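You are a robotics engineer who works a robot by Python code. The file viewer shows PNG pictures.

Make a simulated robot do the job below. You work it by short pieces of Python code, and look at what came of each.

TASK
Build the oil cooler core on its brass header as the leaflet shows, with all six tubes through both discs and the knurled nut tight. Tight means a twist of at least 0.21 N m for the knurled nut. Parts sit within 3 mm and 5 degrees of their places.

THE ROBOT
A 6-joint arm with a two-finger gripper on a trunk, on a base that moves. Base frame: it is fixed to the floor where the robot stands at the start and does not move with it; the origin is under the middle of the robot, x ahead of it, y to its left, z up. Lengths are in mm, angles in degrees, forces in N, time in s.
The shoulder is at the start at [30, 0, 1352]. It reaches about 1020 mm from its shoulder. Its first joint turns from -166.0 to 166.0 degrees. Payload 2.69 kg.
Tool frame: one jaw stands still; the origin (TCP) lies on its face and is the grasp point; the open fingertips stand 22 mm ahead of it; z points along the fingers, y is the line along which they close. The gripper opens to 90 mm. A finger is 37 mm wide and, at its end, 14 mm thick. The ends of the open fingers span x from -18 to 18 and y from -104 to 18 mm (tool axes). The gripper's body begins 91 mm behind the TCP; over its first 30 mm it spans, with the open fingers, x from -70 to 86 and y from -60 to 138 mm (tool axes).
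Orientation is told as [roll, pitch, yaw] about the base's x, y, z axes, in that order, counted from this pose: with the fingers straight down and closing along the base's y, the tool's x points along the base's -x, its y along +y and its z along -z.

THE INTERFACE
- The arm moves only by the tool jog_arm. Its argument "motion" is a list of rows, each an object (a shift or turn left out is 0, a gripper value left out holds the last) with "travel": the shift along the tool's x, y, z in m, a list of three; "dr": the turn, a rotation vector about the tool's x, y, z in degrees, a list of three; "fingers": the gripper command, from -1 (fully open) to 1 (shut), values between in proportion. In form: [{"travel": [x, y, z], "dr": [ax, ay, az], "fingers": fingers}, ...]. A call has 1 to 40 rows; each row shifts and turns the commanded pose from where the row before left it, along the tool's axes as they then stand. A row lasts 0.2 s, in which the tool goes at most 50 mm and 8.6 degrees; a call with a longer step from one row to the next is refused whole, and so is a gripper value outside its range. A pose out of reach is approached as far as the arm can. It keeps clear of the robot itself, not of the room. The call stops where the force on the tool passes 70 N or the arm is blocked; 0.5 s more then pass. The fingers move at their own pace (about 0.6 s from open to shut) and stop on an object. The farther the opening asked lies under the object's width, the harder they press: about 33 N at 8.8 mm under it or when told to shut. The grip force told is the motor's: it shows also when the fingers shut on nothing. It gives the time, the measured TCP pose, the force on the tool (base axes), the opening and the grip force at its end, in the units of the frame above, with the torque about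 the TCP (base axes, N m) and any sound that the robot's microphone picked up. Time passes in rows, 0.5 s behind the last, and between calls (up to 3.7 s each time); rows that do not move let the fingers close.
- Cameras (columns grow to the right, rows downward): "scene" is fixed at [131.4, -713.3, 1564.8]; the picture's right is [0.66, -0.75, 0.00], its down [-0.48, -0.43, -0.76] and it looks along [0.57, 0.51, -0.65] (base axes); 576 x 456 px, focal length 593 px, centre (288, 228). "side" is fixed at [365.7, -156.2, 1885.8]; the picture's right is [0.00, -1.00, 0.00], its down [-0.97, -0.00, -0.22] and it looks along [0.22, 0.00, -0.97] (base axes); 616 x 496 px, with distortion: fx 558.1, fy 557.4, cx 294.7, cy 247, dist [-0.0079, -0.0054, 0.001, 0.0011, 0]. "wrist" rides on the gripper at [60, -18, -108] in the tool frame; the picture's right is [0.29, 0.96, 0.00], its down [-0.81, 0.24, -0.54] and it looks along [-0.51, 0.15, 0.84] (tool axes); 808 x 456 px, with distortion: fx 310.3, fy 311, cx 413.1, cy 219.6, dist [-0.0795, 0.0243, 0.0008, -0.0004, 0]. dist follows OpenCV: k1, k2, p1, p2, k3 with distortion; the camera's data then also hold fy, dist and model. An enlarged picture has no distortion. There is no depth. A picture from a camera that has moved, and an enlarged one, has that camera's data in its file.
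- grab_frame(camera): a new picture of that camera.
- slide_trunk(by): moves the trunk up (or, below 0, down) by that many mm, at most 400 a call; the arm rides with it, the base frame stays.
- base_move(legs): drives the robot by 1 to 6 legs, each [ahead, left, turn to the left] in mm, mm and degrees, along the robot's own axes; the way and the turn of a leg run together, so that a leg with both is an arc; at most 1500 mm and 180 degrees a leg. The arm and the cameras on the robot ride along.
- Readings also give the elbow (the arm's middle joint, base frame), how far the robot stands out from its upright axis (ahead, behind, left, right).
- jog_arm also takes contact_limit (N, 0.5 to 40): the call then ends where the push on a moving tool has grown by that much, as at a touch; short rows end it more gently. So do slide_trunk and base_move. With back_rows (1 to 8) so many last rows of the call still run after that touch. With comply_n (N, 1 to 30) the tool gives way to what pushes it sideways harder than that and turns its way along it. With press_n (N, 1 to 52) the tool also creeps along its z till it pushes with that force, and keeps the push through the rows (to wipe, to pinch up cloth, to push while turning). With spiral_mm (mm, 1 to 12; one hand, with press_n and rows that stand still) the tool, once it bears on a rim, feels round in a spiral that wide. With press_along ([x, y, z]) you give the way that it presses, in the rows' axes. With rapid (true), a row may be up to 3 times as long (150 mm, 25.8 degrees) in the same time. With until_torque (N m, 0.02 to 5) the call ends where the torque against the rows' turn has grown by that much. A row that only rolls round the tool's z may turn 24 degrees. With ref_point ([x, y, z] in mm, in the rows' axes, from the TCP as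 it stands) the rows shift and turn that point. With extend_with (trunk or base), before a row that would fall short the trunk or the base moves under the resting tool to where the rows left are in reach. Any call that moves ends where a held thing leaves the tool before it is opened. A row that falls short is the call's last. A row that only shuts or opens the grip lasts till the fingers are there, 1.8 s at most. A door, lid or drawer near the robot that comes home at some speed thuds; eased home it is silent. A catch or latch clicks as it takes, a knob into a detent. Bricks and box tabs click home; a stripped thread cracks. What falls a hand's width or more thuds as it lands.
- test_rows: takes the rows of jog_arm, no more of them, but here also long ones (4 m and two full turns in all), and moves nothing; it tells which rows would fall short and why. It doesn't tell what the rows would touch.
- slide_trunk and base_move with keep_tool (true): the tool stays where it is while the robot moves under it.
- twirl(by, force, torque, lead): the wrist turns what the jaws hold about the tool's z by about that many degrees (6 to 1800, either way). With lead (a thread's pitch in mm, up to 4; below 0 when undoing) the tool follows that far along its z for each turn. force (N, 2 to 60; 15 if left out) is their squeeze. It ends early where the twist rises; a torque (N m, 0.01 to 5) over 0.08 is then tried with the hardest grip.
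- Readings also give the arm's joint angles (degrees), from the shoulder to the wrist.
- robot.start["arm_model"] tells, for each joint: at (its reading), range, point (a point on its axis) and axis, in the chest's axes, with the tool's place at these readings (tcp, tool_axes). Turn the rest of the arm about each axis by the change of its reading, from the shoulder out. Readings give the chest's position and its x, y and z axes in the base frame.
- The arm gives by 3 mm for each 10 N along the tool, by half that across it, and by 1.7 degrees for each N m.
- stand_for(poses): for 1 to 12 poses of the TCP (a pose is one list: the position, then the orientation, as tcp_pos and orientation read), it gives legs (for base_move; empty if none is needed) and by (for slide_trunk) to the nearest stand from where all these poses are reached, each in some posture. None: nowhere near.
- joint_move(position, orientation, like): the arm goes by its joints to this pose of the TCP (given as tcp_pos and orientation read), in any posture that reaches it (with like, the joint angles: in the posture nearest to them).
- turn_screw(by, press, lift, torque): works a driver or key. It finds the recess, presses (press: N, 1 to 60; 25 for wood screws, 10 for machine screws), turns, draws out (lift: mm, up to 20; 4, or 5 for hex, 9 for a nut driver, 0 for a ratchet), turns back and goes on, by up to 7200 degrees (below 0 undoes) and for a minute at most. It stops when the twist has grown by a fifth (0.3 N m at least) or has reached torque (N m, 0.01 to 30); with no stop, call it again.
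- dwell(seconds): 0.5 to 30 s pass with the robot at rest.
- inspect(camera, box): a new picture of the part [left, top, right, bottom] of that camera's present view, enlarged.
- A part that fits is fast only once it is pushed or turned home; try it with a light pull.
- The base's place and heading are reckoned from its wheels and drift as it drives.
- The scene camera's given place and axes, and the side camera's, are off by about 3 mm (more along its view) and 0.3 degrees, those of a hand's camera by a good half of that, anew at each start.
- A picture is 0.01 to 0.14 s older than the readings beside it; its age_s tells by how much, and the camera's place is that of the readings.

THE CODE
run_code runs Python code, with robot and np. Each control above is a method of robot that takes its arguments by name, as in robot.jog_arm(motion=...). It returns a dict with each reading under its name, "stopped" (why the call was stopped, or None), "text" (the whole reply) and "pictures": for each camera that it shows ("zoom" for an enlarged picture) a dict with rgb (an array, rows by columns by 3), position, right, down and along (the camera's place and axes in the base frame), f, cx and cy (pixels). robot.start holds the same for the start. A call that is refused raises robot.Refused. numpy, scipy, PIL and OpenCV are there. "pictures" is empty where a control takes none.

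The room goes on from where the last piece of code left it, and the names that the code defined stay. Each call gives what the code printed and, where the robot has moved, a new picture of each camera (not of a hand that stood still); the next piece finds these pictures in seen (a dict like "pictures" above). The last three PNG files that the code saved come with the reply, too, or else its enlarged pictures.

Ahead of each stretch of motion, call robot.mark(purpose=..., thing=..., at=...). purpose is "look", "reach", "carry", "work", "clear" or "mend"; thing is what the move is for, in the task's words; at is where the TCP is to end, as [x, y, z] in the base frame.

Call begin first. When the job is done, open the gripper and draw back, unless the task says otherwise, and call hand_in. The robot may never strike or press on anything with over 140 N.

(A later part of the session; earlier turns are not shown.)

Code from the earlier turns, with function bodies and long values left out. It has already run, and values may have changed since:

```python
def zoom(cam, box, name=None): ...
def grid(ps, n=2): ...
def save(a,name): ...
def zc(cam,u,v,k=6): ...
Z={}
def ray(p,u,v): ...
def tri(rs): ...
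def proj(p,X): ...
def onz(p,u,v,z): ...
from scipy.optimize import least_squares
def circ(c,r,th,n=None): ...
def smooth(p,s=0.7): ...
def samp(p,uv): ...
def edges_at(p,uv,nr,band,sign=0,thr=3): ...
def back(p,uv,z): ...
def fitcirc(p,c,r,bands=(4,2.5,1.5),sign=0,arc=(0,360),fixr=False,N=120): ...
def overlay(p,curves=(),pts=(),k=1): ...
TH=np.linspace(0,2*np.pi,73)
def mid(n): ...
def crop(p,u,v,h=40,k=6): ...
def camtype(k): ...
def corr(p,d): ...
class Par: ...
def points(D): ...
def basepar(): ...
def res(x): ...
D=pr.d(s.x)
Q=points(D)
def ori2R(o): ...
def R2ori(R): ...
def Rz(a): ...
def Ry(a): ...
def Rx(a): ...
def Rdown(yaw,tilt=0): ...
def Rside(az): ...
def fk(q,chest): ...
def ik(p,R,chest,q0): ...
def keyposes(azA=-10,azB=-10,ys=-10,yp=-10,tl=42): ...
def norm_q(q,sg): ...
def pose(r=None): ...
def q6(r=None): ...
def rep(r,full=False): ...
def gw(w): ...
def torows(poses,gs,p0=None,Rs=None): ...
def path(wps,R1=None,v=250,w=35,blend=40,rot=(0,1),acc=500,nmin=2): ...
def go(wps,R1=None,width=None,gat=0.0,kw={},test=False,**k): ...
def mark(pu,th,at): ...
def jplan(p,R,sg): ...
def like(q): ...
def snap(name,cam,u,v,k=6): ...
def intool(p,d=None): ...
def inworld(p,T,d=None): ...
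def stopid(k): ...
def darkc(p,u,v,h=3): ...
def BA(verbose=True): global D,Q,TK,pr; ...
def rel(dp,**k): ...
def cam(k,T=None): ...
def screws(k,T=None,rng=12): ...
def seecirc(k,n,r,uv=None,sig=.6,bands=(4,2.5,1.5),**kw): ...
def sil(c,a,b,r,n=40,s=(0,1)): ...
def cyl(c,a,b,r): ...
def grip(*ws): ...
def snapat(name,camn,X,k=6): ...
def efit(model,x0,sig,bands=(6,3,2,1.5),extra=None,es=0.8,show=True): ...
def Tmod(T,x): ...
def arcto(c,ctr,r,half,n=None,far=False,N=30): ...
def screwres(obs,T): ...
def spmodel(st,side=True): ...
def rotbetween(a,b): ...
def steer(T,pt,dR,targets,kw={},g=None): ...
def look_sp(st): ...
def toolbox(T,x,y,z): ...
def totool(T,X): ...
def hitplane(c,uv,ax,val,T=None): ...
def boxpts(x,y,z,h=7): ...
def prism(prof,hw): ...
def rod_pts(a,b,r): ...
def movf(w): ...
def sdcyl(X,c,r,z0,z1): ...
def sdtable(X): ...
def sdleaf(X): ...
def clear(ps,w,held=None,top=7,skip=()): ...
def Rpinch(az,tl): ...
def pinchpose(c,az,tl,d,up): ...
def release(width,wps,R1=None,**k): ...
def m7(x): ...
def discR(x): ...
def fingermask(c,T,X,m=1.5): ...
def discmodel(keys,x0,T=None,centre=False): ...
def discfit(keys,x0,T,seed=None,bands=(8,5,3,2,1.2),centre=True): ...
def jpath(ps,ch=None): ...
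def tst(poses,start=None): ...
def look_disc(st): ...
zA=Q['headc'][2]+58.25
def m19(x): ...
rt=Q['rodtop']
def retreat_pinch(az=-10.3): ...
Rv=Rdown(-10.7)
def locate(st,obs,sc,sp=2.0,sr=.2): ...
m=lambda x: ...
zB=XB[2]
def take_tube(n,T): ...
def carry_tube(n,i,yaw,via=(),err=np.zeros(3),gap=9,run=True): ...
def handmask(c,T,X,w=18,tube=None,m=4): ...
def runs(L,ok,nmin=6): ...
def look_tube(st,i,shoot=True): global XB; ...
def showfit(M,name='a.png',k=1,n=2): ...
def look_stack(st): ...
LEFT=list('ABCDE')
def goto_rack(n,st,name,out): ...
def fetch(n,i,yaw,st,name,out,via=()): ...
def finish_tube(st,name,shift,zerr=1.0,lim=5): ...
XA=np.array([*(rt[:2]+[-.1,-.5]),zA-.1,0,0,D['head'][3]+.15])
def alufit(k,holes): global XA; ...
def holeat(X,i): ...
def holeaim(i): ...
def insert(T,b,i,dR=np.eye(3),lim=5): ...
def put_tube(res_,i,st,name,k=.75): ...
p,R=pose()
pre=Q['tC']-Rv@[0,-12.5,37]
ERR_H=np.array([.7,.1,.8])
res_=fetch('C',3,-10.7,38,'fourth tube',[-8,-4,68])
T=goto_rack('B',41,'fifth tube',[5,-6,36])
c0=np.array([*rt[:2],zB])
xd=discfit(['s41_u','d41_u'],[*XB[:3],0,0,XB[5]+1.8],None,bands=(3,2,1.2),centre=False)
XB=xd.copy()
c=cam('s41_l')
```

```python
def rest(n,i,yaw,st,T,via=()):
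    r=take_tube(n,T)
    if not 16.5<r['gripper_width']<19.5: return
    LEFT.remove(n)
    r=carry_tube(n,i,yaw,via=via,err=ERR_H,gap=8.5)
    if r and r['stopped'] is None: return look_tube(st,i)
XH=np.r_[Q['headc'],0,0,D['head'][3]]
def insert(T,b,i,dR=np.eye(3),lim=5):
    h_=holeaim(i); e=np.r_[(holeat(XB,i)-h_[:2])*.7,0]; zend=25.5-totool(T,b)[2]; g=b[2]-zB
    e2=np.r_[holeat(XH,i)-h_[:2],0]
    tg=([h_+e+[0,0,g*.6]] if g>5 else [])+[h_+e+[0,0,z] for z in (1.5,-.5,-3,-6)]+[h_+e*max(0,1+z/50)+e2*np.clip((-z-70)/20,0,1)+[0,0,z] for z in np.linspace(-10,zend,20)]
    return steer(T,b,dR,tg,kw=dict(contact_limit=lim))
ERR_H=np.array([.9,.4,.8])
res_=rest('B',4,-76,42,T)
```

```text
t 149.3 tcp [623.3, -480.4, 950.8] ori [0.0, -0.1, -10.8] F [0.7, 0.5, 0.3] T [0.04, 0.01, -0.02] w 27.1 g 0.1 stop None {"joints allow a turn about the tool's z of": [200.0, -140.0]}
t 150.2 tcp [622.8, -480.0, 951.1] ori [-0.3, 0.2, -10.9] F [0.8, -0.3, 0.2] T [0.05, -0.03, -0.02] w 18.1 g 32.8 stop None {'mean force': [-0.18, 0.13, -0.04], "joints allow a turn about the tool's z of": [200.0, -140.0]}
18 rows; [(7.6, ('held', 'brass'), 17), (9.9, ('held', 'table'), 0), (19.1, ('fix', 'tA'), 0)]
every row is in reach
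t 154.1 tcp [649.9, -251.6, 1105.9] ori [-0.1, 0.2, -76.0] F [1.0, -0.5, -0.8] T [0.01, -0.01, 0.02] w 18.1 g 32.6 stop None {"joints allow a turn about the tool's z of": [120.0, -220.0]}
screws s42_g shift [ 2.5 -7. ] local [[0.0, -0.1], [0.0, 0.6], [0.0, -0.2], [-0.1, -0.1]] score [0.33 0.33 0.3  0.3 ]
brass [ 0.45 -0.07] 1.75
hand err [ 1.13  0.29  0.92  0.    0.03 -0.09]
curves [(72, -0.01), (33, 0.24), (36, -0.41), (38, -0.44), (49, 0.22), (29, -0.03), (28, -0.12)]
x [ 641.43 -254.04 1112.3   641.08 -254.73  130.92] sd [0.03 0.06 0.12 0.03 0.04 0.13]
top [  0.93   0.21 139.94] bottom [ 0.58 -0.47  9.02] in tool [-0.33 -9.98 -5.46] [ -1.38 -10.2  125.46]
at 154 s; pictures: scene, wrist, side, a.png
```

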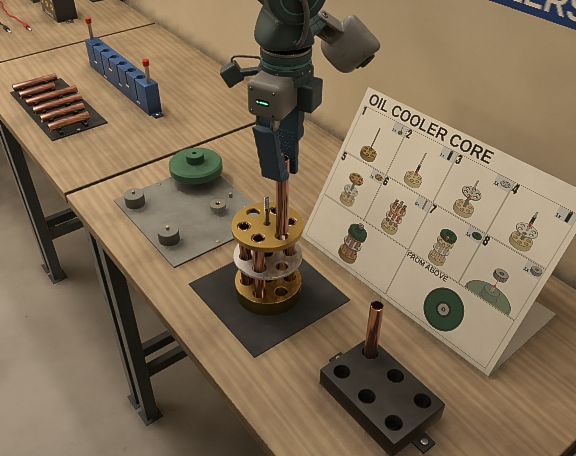

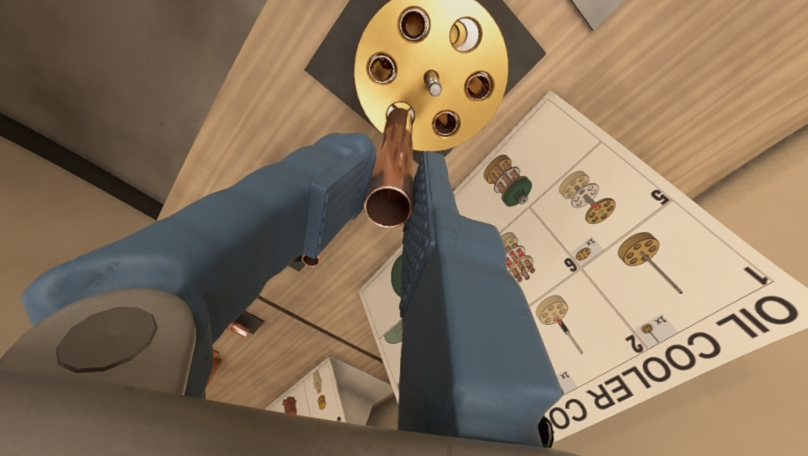

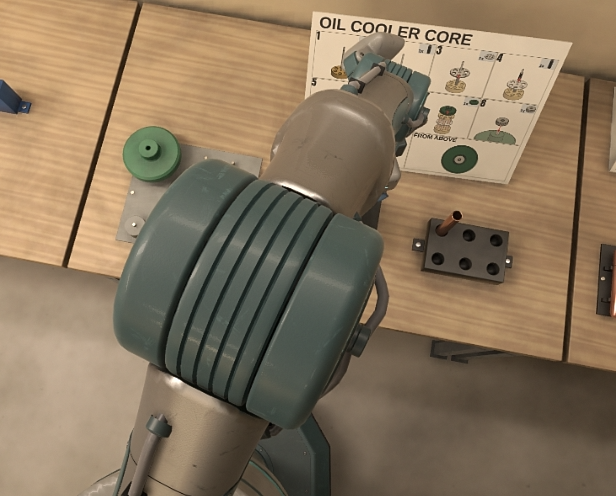

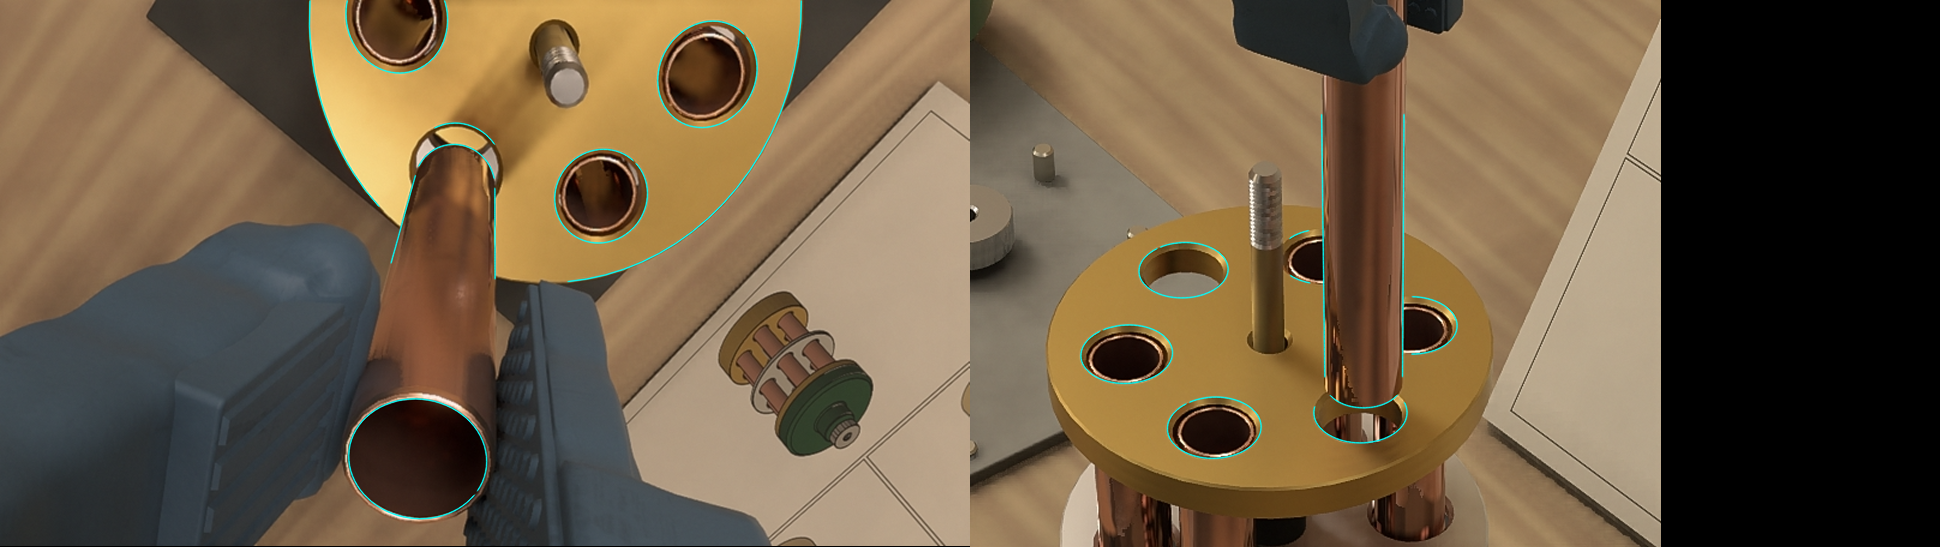

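```python
p,R=pose(); clear([(p,R),(p-[0,0,109],R)],27,top=4)
put_tube(res_,4,43,'fifth tube')
```

```text
2 rows; [(3.5, ('fix', 'brass'), 1), (6.1, ('mov', 'brass'), 1), (12.3, ('fix', 'rod'), 1), (15.7, ('fix', 'sp_lo'), 1)]
t 159.5 tcp [648.1, -249.9, 997.9] ori [0.0, 0.1, -75.9] F [0.7, -1.5, -0.9] T [-0.04, -0.02, 0.0] w 18.1 g 32.7 stop None {"joints allow a turn about the tool's z of": [120.0, -220.0]}
t 160.3 tcp [646.9, -251.5, 996.7] ori [-0.1, 0.2, -75.9] F [0.0, -0.1, 0.8] T [-0.02, -0.02, -0.03] w 27.2 g 0.1 stop None {'mean force': [0.24, -0.24, -0.43], "joints allow a turn about the tool's z of": [120.0, -220.0]}
at 160 s; pictures: scene, wrist, side, a.png
```

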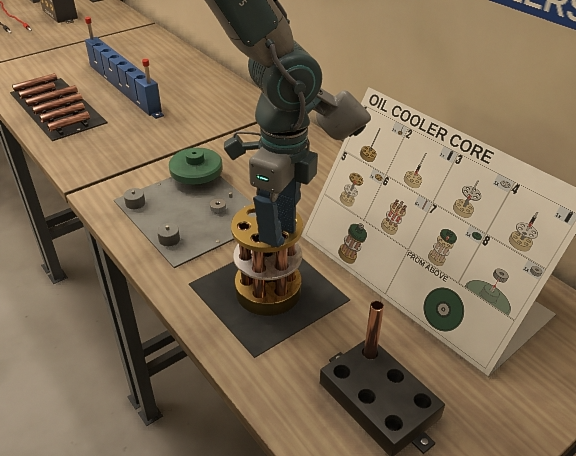

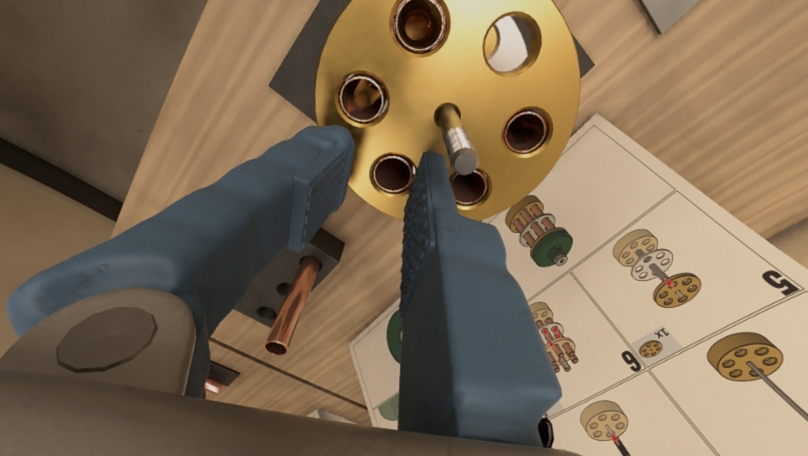

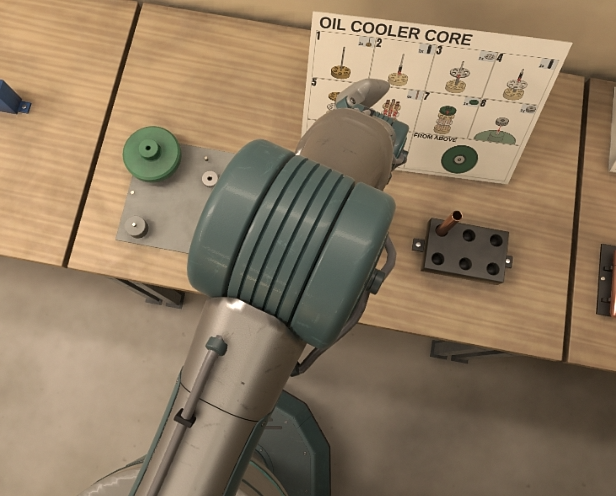

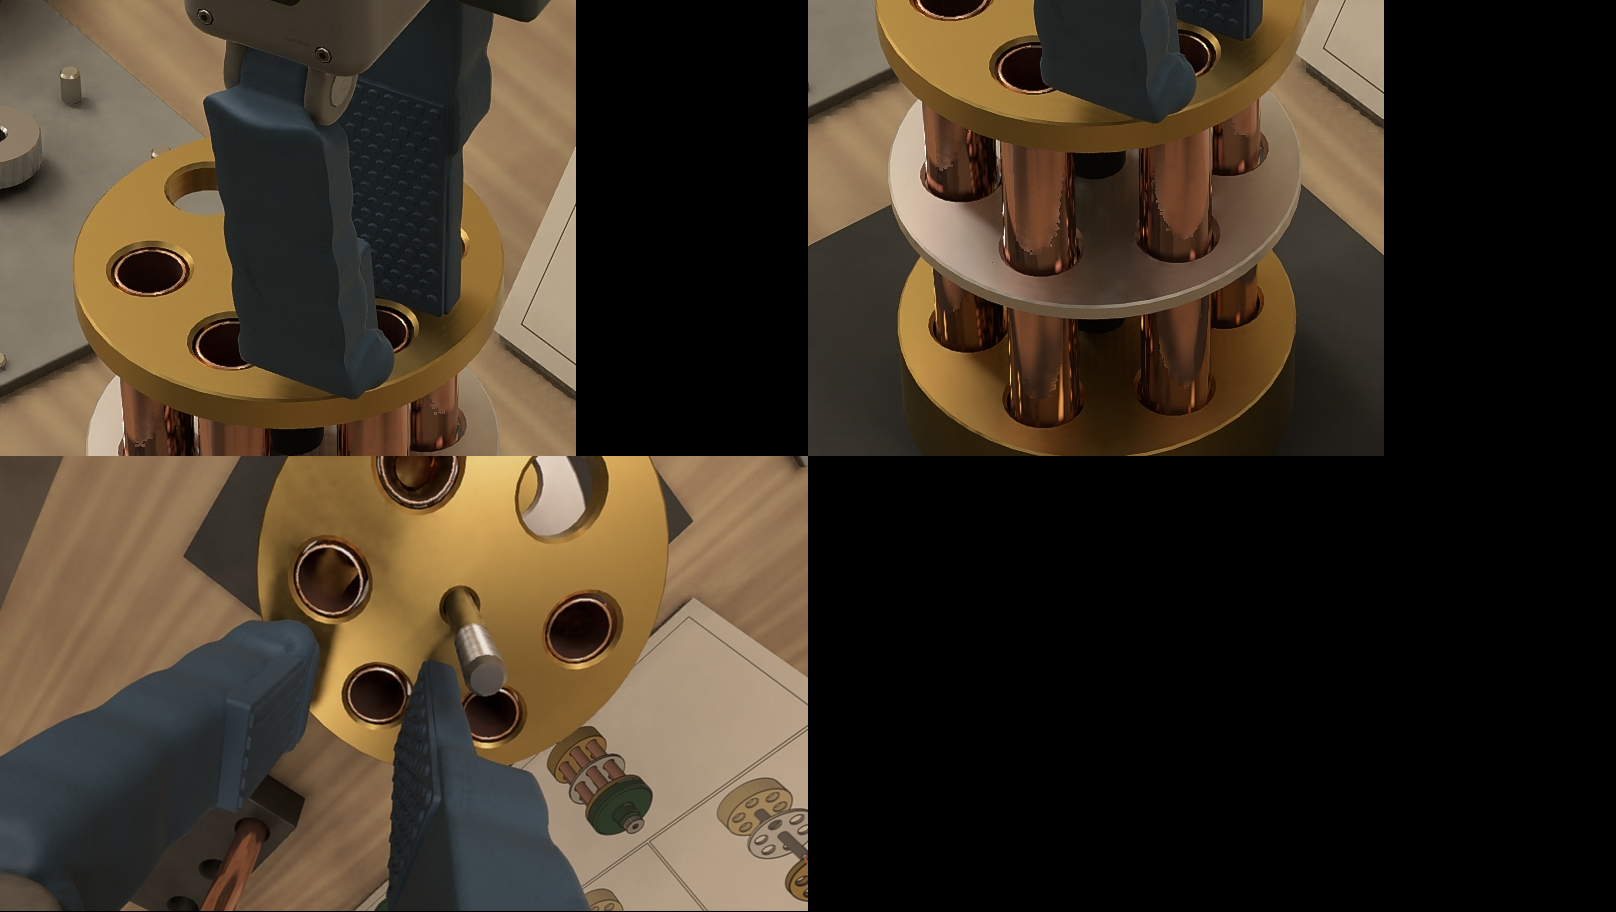

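```python
Rv=Rdown(-76); ERR_R=np.array([1.1,-.3,.6])
T=goto_rack('A',44,'sixth tube',[0,-8,34])
c0=np.array([*rt[:2],zB]); snapat('s44_u','scene',c0-[0,0,5]); snapat('d44_u','side',c0); snapat('s44_l','scene',np.array([*rt[:2],zA-25]))
xd=discfit(['s44_u','d44_u'],[*XB[:3],0,0,XB[5]-1],None,bands=(3,2,1.2),centre=False); XB=xd.copy()
print('brass',xd[:3]-c0,xd[3:5],xd[5]-D['head'][3]); alufit('s44_l',[4,5,6])
if T is not None: res_=rest('A',1,-10.7,45,T,via=[(690,-212)])
```

```text
7 rows; [(13.2, ('fix', 'brass'), 0), (13.8, ('fix', 'rod'), 0), (15.9, ('mov', 'brass'), 0), (16.0, ('fix', 'tA'), 6)]
t 162.1 tcp [643.0, -435.0, 993.2] ori [0.1, 0.3, -76.0] F [0.2, -0.6, 0.0] T [-0.01, -0.04, -0.01] w 27.2 g 0.0 stop None {"joints allow a turn about the tool's z of": [130.0, -210.0]}
w44_a tA [-0.88 -0.86  0.  ] 8.31 [320.26 224.34] 0.17 120
screws s44_g shift [-0.5 -1.5] local [[-0.5, -0.2], [-0.2, -0.1], [-0.2, 0.1], [0.0, -0.2]] score [0.33 0.33 0.35 0.32]
hand err [ 2.02  0.39  0.11 -0.02 -0.03 -0.01] res 0.2
tube in tool [ -0.84 -12.95  36.9 ]
curves [(32, 0.19), (30, 0.05), (32, -0.03), (29, -0.02), (26, 0.03), (24, 0.04), (60, -0.06), (36, -0.04), (36, -0.07), (36, -0.01), (35, 0.01), (36, 0.12), (35, 0.11), (67, -0.19)]
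x [ 646.14 -218.42  972.39   -0.12    0.03   79.98] sd [0.02 0.02 0.03 0.05 0.04 0.03]
brass [ 0.3  -0.12  0.03] [-0.12  0.03] 0.6833665561251934
alu [ 0.12 -0.48] 0.9
t 163.1 tcp [642.5, -436.3, 951.5] ori [0.2, 0.0, -76.0] F [0.6, 0.0, -0.4] T [0.02, 0.01, 0.01] w 27.2 g 0.1 stop None {"joints allow a turn about the tool's z of": [130.0, -210.0]}
t 164.1 tcp [642.4, -436.2, 951.9] ori [0.4, -0.2, -76.0] F [0.0, 0.6, 0.8] T [0.01, 0.01, 0.0] w 17.8 g 32.8 stop None {'mean force': [-0.07, -0.11, -0.03], "joints allow a turn about the tool's z of": [130.0, -210.0]}
13 rows; [(7.6, ('held', 'brass'), 12), (13.7, ('held', 'table'), 0), (17.7, ('held', 'rod'), 11)]
every row is in reach
t 167.1 tcp [661.2, -180.3, 1104.3] ori [-0.1, -0.2, -76.0] F [0.3, -1.0, -1.2] T [0.0, 0.0, -0.02] w 17.8 g 33.2 stop None {"joints allow a turn about the tool's z of": [110.0, -230.0]}
screws s45_g shift [-2.  -9.5] local [[-0.3, -0.3], [0.1, 0.3], [-0.2, 0.4], [0.3, 0.5]] score [0.31 0.32 0.31 0.29]
brass [ 0.3 -0.1] 0.71
hand err [ 1.03  1.13  1.36 -0.15 -0.07  0.  ]
curves [(70, 0.18), (38, 0.24), (30, -0.24), (48, 0.42), (49, 0.07), (26, -0.14), (29, 0.16)]
x [ 652.44 -180.96 1110.23  651.94 -181.96  130.94] sd [0.03 0.07 0.13 0.03 0.04 0.13]
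top [  0.2    2.09 137.87] bottom [-0.3   1.08  6.93] in tool [ 0.6  -9.93 -4.56] [  0.58 -10.5  126.39]
at 167 s; pictures: scene, wrist, side, b.png, a.png
```

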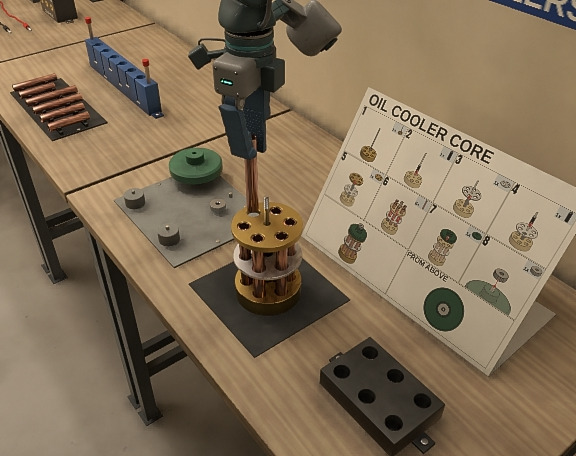

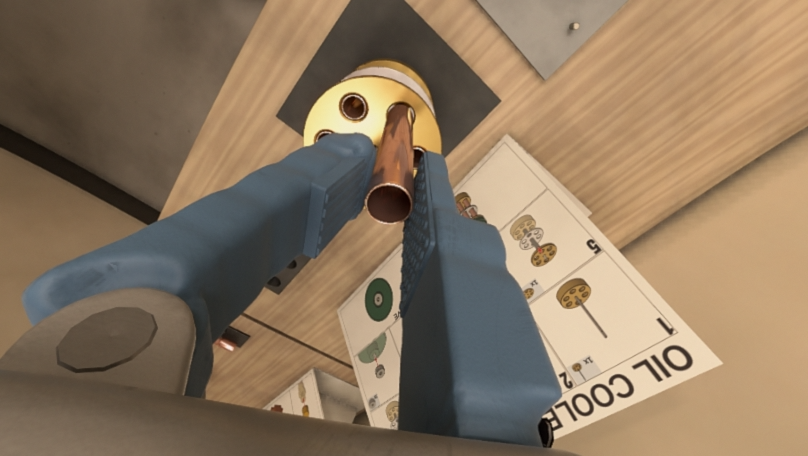

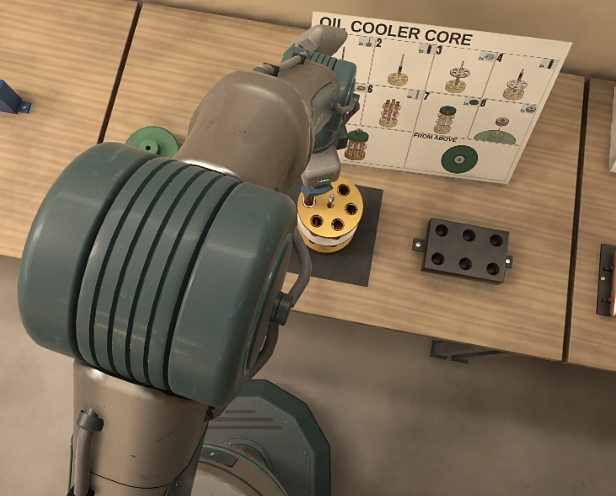

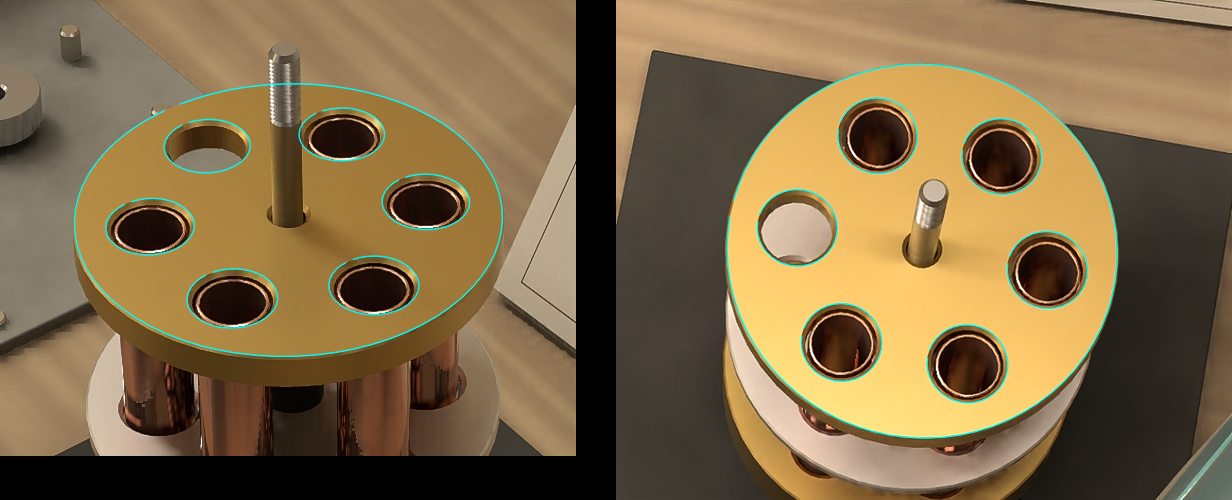

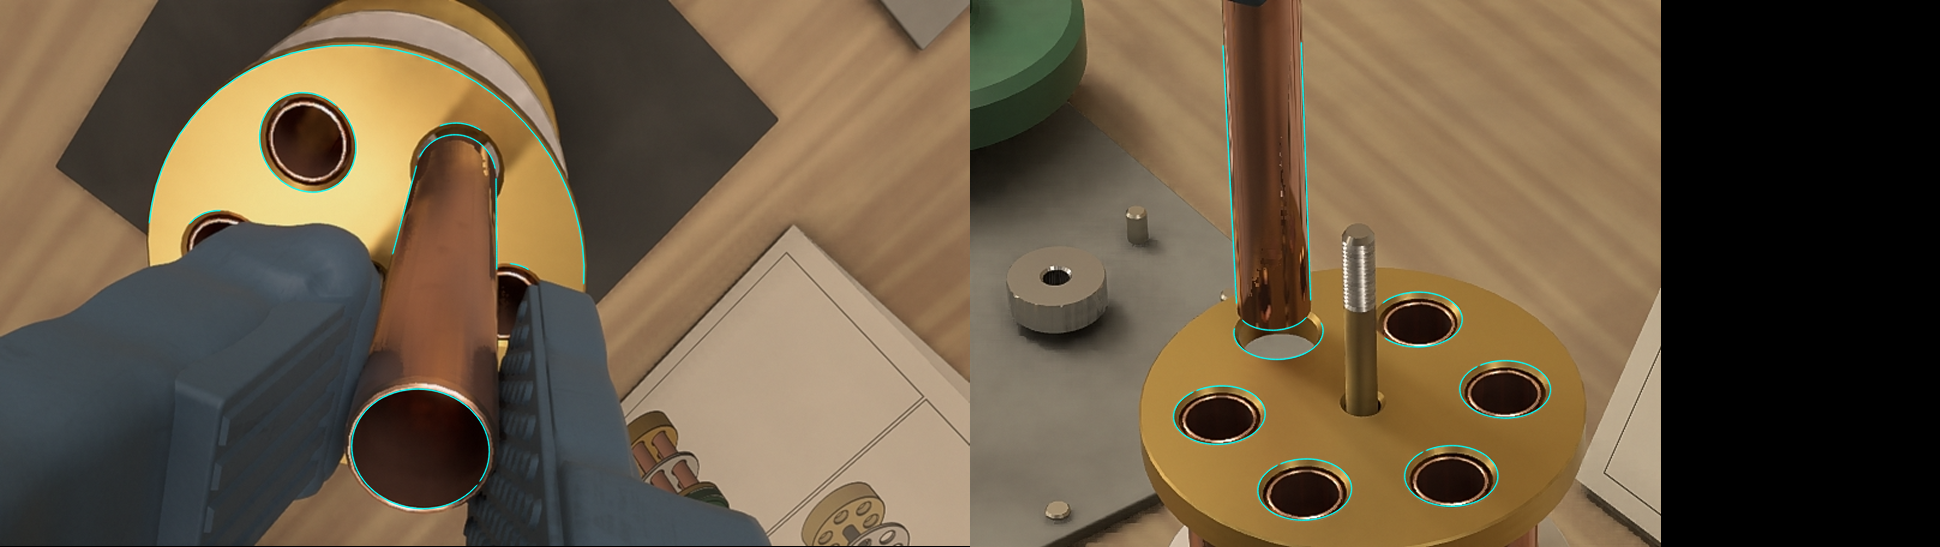

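```python
put_tube(res_,1,46,'sixth tube')
cs_=[cam('s_cap'),cam('w1_c'),cam('d_cap')]; C=Q['capc']
def mc(x):
    M=[]
    for c in cs_[:2]:
        M+=[(c,X) for X in sil(c,C-[0,0,2],C-[0,0,13],x[0],n=20)]
        M+=[(c,arcto(c,C-[0,0,x[1]],x[0],75)),(c,arcto(c,C-[0,0,x[2]],x[3],85)),(c,arcto(c,C-[0,0,x[4]],x[5],80)),(c,arcto(c,C-[0,0,x[6]],x[5],75))]
    return M
xc=efit(mc,[18.7,18,20.5,52,24.5,56.1,40.4],[1,3,3,3,3,1,2],bands=(7,5,3,1.5)); showfit(mc(xc),'b.png')
```

```text
t 172.4 tcp [660.6, -181.1, 997.2] ori [0.1, 0.0, -76.0] F [-0.8, -0.5, -1.4] T [-0.01, 0.09, -0.03] w 17.8 g 33.3 stop None {"joints allow a turn about the tool's z of": [110.0, -230.0]}
t 173.2 tcp [661.1, -180.9, 997.6] ori [0.2, 0.0, -76.0] F [0.4, 0.3, -0.5] T [-0.01, 0.03, 0.03] w 26.8 g 0.1 stop None {'mean force': [-0.26, -0.02, -0.09], "joints allow a turn about the tool's z of": [110.0, -230.0]}
curves [(17, -0.51), (20, -0.03), (30, 0.29), (23, 0.23), (30, 0.3), (30, 0.13), (20, -0.07), (20, -0.07), (30, -0.15), (24, -0.09), (29, -0.09), (29, -0.17)]
x [18.99 18.08 20.07 52.13 24.16 56.12 40.19] sd [0.02 0.03 0.05 0.06 0.05 0.04 0.05]
at 173 s; pictures: scene, wrist, side, a.png, b.png
```

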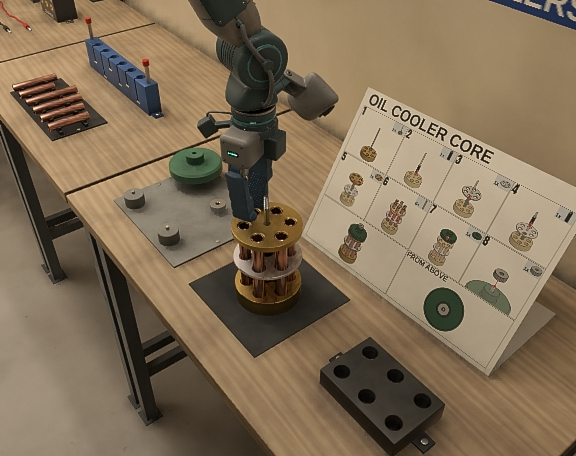

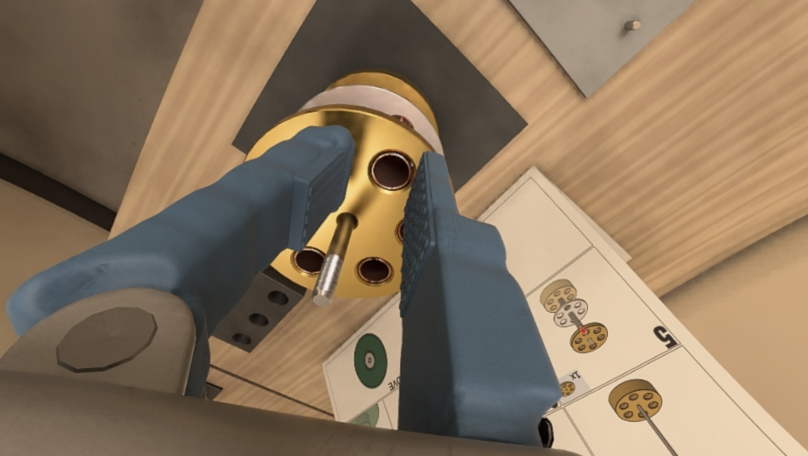

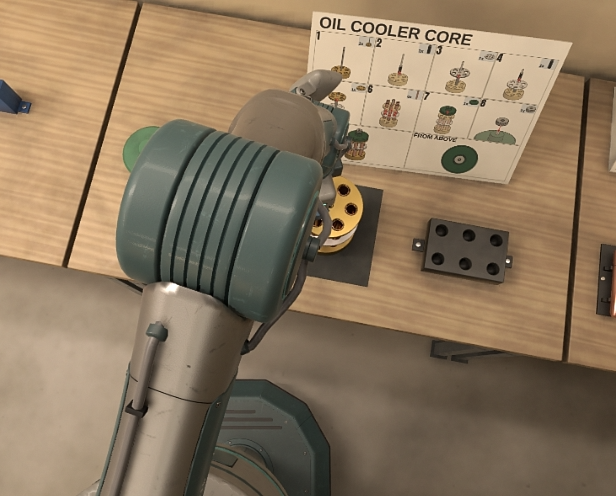

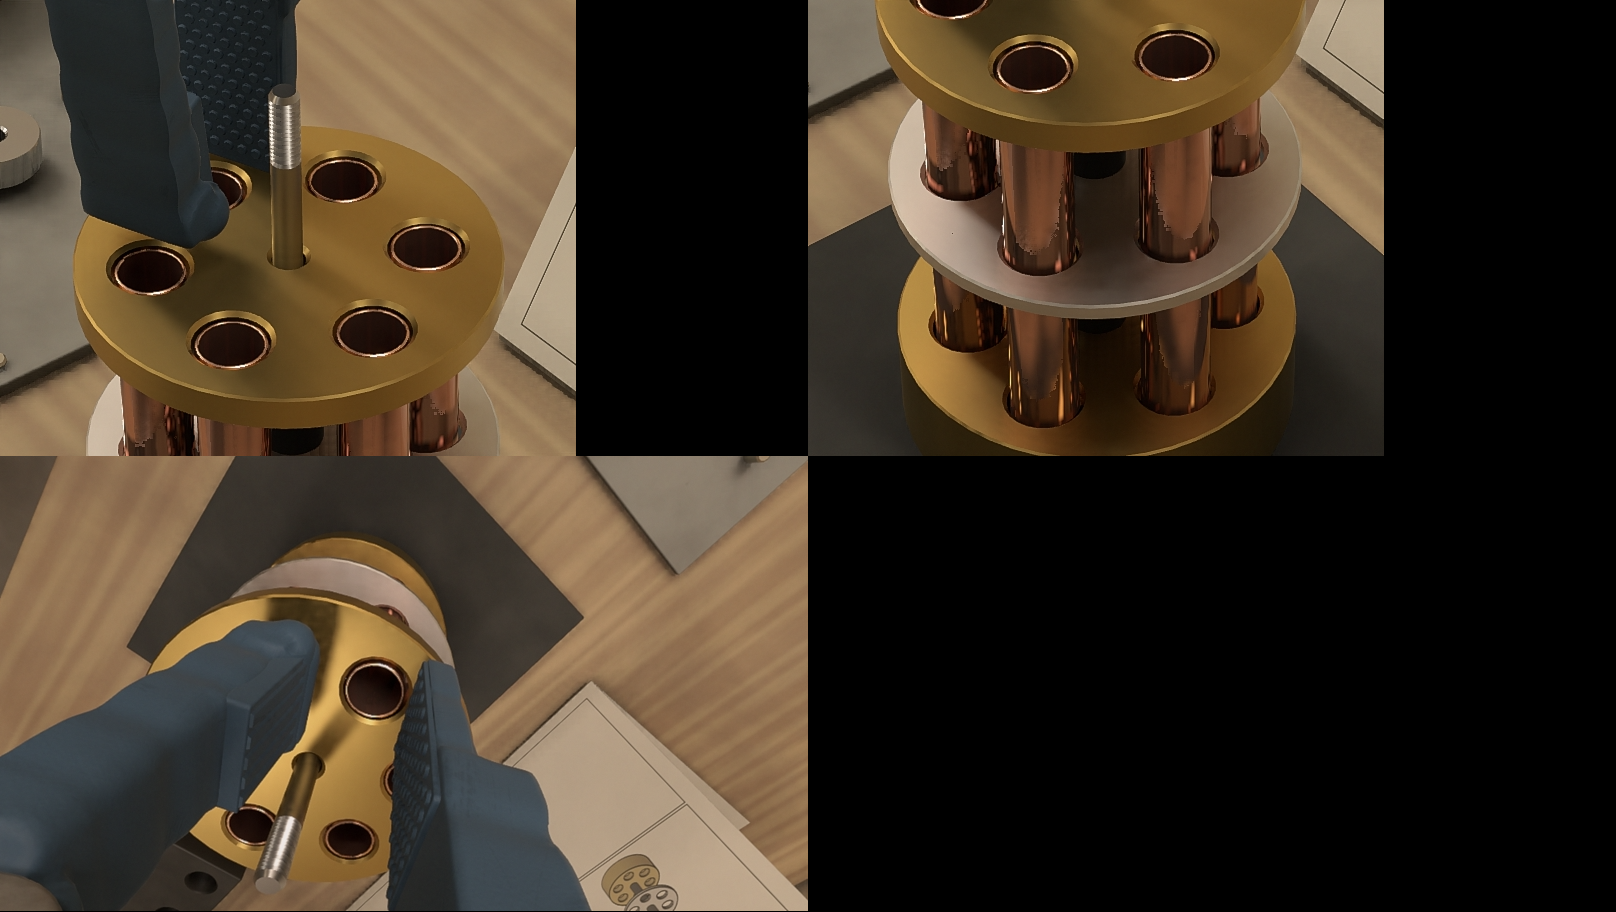

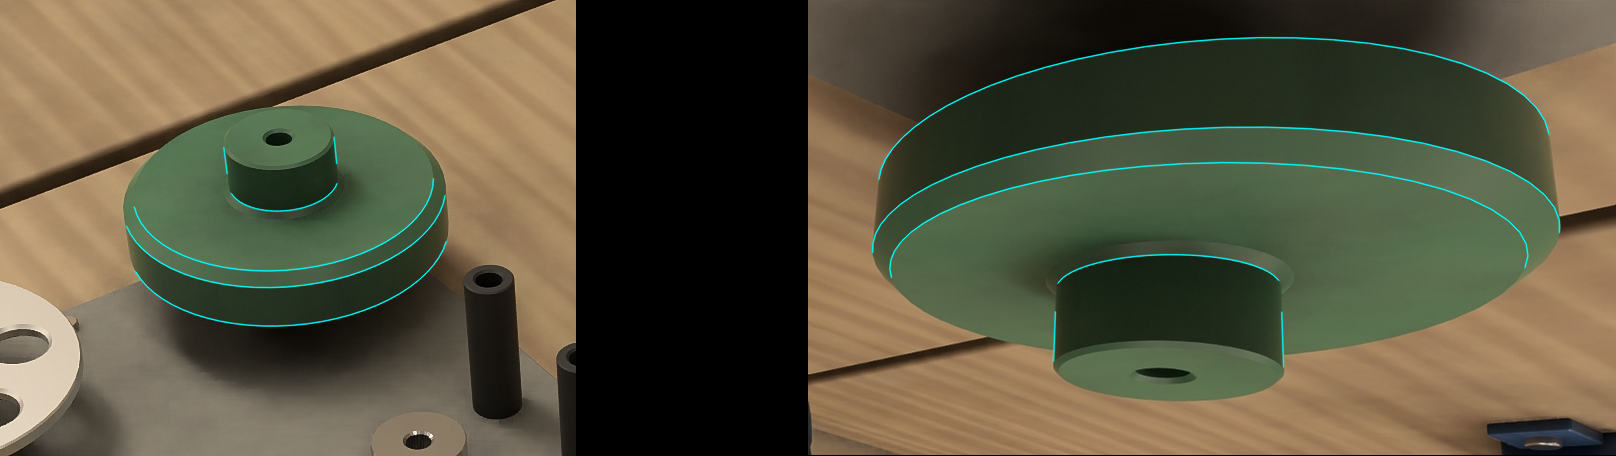

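```python
Rc=Rdown(-45); C=Q['capc']; p,R=pose(); pre=C-Rc@[0,-24,21+12]-[.5,.8,.3]
wp=[p+[4,14,30],pre+[-10,-25,45],pre]; kw=dict(blend=[25,45],rot=(.2,.9),v=280,w=42)
ps=path(wp,Rc,**kw); clear(ps,[27]*3+[50]*(len(ps)-3),top=4); t=tst(ps); print(t)
mark('reach','green cap',C-Rc@[0,-20,5])
r=go(wp,Rc,width=50,gat=.3,**kw)
p,R=T0=pose(); snapat('w47_a','wrist',C-[0,0,15],1.8); snapat('s47_g','scene',p+R@[0,-60,-112]); smooth(Z['w47_a'])
sc=screws('s47_g',rng=16); sg=np.array([2.]*3+[.15]*3)
x=least_squares(lambda x:np.r_[screwres(sc,Tmod(T0,x)),x/sg],np.zeros(6)).x; T1=Tmod(T0,x)
cw=cam('w47_a',T1); CAPL=[circ([0,0,-20.07],52.13,TH[:-1]),circ([0,0,0],18.06,TH[:-1]),circ([0,0,0],5.6,TH[:-1:2])]
Lw=[r_ for L in CAPL for r_ in runs(L+C,handmask(cw,T1,L+C,w=50))]
def mh(x): c=cam('w47_a',Tmod(T1,x)); return [(c,L) for L in Lw]
x2=efit(mh,np.zeros(6),sg,bands=(5,3,1.5),extra=lambda x:screwres(sc,Tmod(T1,x))); T=Tmod(T1,x2); print(x+x2,totool(T,C)); showfit(mh(x2))
c0=np.array([*rt[:2],zB]); snapat('s47_u','scene',c0-[0,0,5]); snapat('d47_u','side',c0)
xd=discfit(['s47_u','d47_u'],XB,None,bands=(3,2,1.2),centre=False); XB=xd.copy(); print('brass',xd[:3]-c0,xd[3:5],xd[5]-D['head'][3])
CC=[cam('s47_u'),cam('d47_u')]
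for i in range(1,7):
    h0=np.r_[holeat(XB,i),zB-1]; xx=efit(lambda x:[(c,circ(x,8.4,TH[:-1])) for c in CC],h0,[1,1,2],bands=(3,2,1.2),show=False); print('tube',i,xx-np.r_[holeat(XH,i),zB])
```

```text
12 rows; [(10.0, ('fix', 'brass'), 0), (12.4, ('mov', 'brass'), 0), (12.5, ('fix', 'knob'), 11), (12.6, ('mov', 'rod'), 0)]
every row is in reach
t 176.8 tcp [805.6, 139.0, 920.5] ori [0.1, 0.1, -45.3] F [0.7, -0.9, -1.1] T [0.02, -0.03, -0.08] w 50.0 g 0.1 stop None {"joints allow a turn about the tool's z of": [110.0, -230.0]}
screws s47_g shift [ 2. -2.] local [[-0.3, -0.2], [-0.1, -0.3], [-0.2, 0.0], [0.0, -0.5]] score [0.3  0.37 0.28 0.37]
curves [(34, 0.05), (2, 0.23), (66, -0.06), (31, -0.04)]
x [ 0.31  0.43 -0.22  0.02 -0.02  0.01] sd [0.07 0.06 0.12 0.05 0.04 0.13]
[ 1.57  0.82  0.01  0.02 -0.07  0.  ] [  1.97 -26.62  32.37]
curves [(31, 0.02), (29, 0.01), (30, -0.03), (30, -0.0), (30, -0.0), (28, -0.01), (64, -0.1), (36, -0.02), (36, -0.01), (36, -0.01), (36, 0.04), (35, -0.01), (34, 0.05), (66, -0.15)]
x [ 646.18 -218.4   972.4    -0.06    0.06   79.28] sd [0.02 0.02 0.03 0.05 0.04 0.03]
brass [ 0.33 -0.11  0.04] [-0.06  0.06] -0.020390042684809373
tube 1 [ 0.1  -0.42 -1.25]
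tube 2 [-0.1  -0.24 -1.23]
tube 3 [ 0.32  0.06 -1.19]
tube 4 [ 0.03 -0.51 -1.22]
tube 5 [ 0.11 -0.46 -1.14]
tube 6 [ 0.09 -0.39 -1.21]
at 177 s; pictures: scene, wrist, side, a.png, b.png
```

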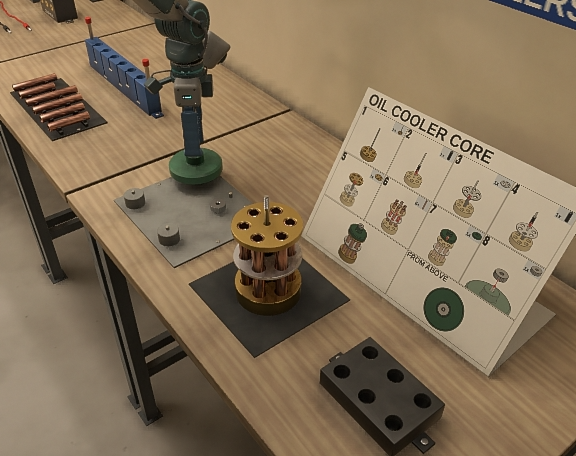

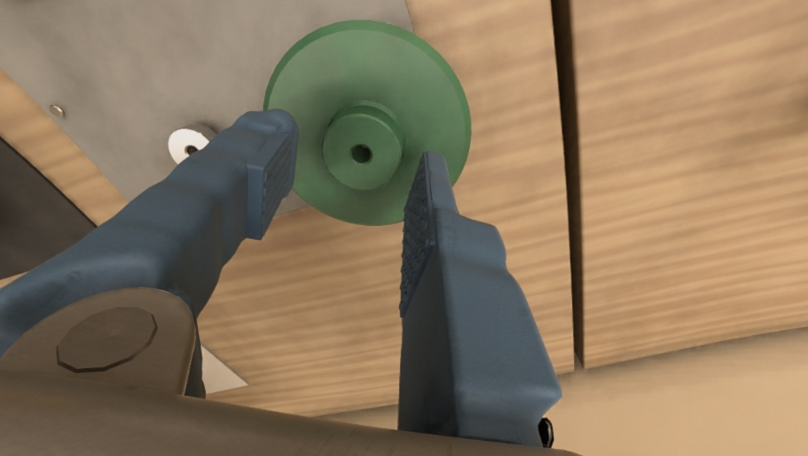

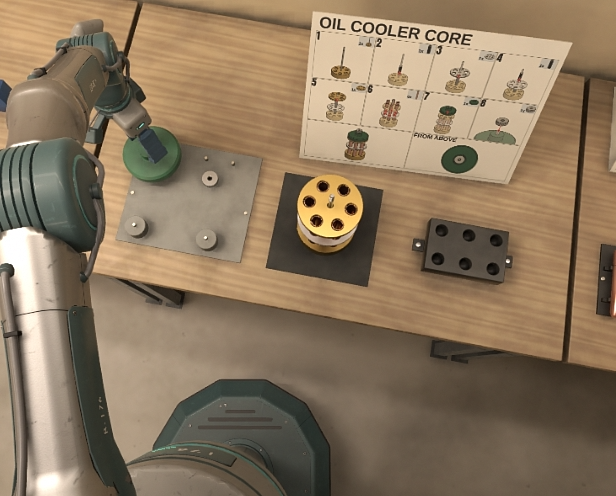

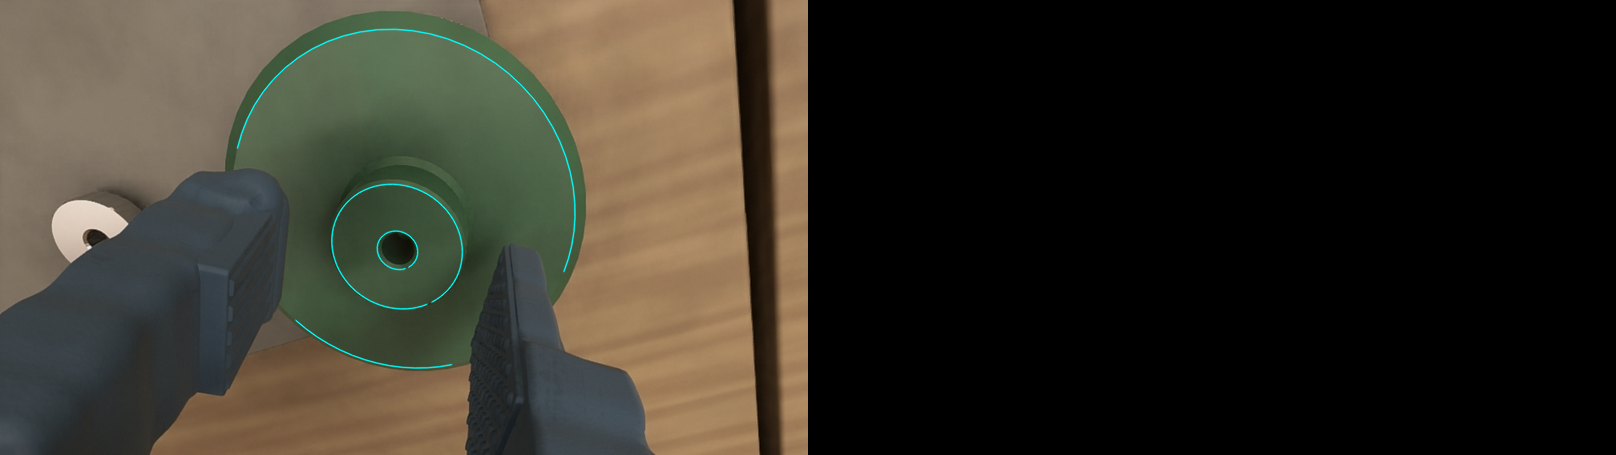

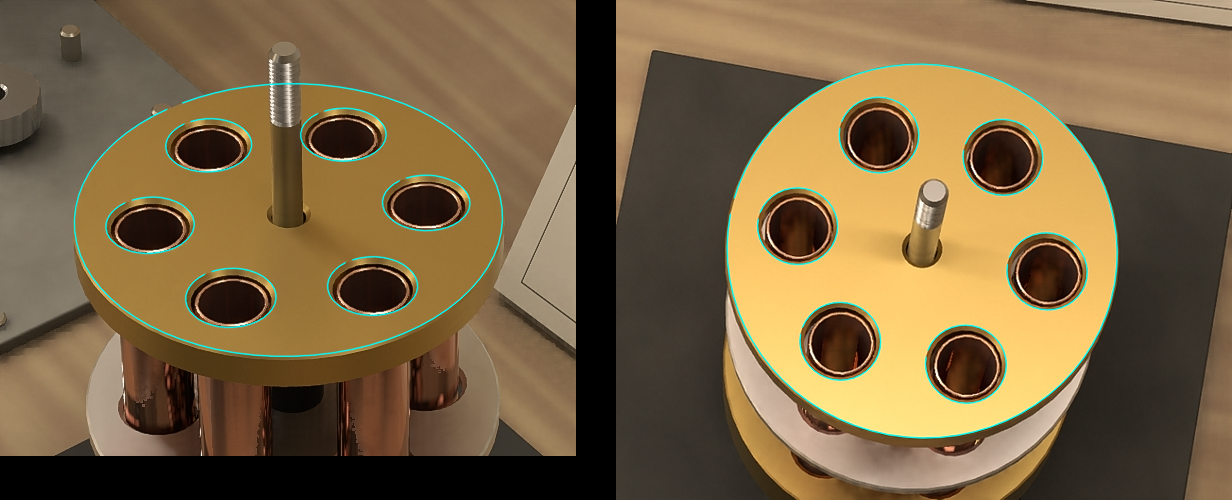

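```python
p,R=pose(); d=C-Rc@[0,-20.1,5.5]-T[0]
r=go([p+d+Rc@[0,1.5,-16],p+d],Rc@T[1].T@R,v=100,blend=8)
r=grip(41,0)
if 34<r['gripper_width']<39:
    mark('carry','green cap',np.array([*rt[:2],zB+40.3])-Rc@[0,-19.4,5.5])
    r=rel([0,0,25],v=100)
def look_cap(st,c0=None,side=True):
    p,R=T0=pose(); c0=p+R@CT+[1,.7,.4] if c0 is None else c0
    w,g,s_,d_=['w%s_a'%st,'s%s_g'%st,'s%s_r'%st,'d%s_r'%st]
    snapat(w,'wrist',c0-[0,0,15],1.5); snapat(g,'scene',p+R@[0,-60,-112]); snapat(s_,'scene',c0-[0,0,28]); snapat(d_,'side',c0-[0,0,20])
    save(grid([Z[k]['rgb'] for k in (w,g,s_,d_)]),'b.png')
CT=np.array([0,-19.4,5.5]); look_cap(48)
```

```text
t 177.7 tcp [798.9, 134.9, 893.3] ori [-0.1, -0.1, -45.0] F [-0.2, -0.3, 0.4] T [0.02, -0.04, 0.0] w 50.0 g 0.0 stop None {"joints allow a turn about the tool's z of": [110.0, -220.0]}
t 178.9 tcp [799.1, 134.4, 893.7] ori [-0.2, -0.1, -45.0] F [-2.1, -0.5, 1.7] T [-0.01, 0.0, 0.05] w 37.2 g 32.7 stop None {'mean force': [-0.35, 0.17, 0.19], "joints allow a turn about the tool's z of": [110.0, -220.0]}
t 179.8 tcp [798.5, 134.4, 920.1] ori [-0.2, -0.1, -45.0] F [-0.8, -0.1, -2.6] T [0.05, -0.04, 0.0] w 37.2 g 32.7 stop None {"joints allow a turn about the tool's z of": [110.0, -220.0]}
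at 180 s; pictures: scene, wrist, side, b.png
```

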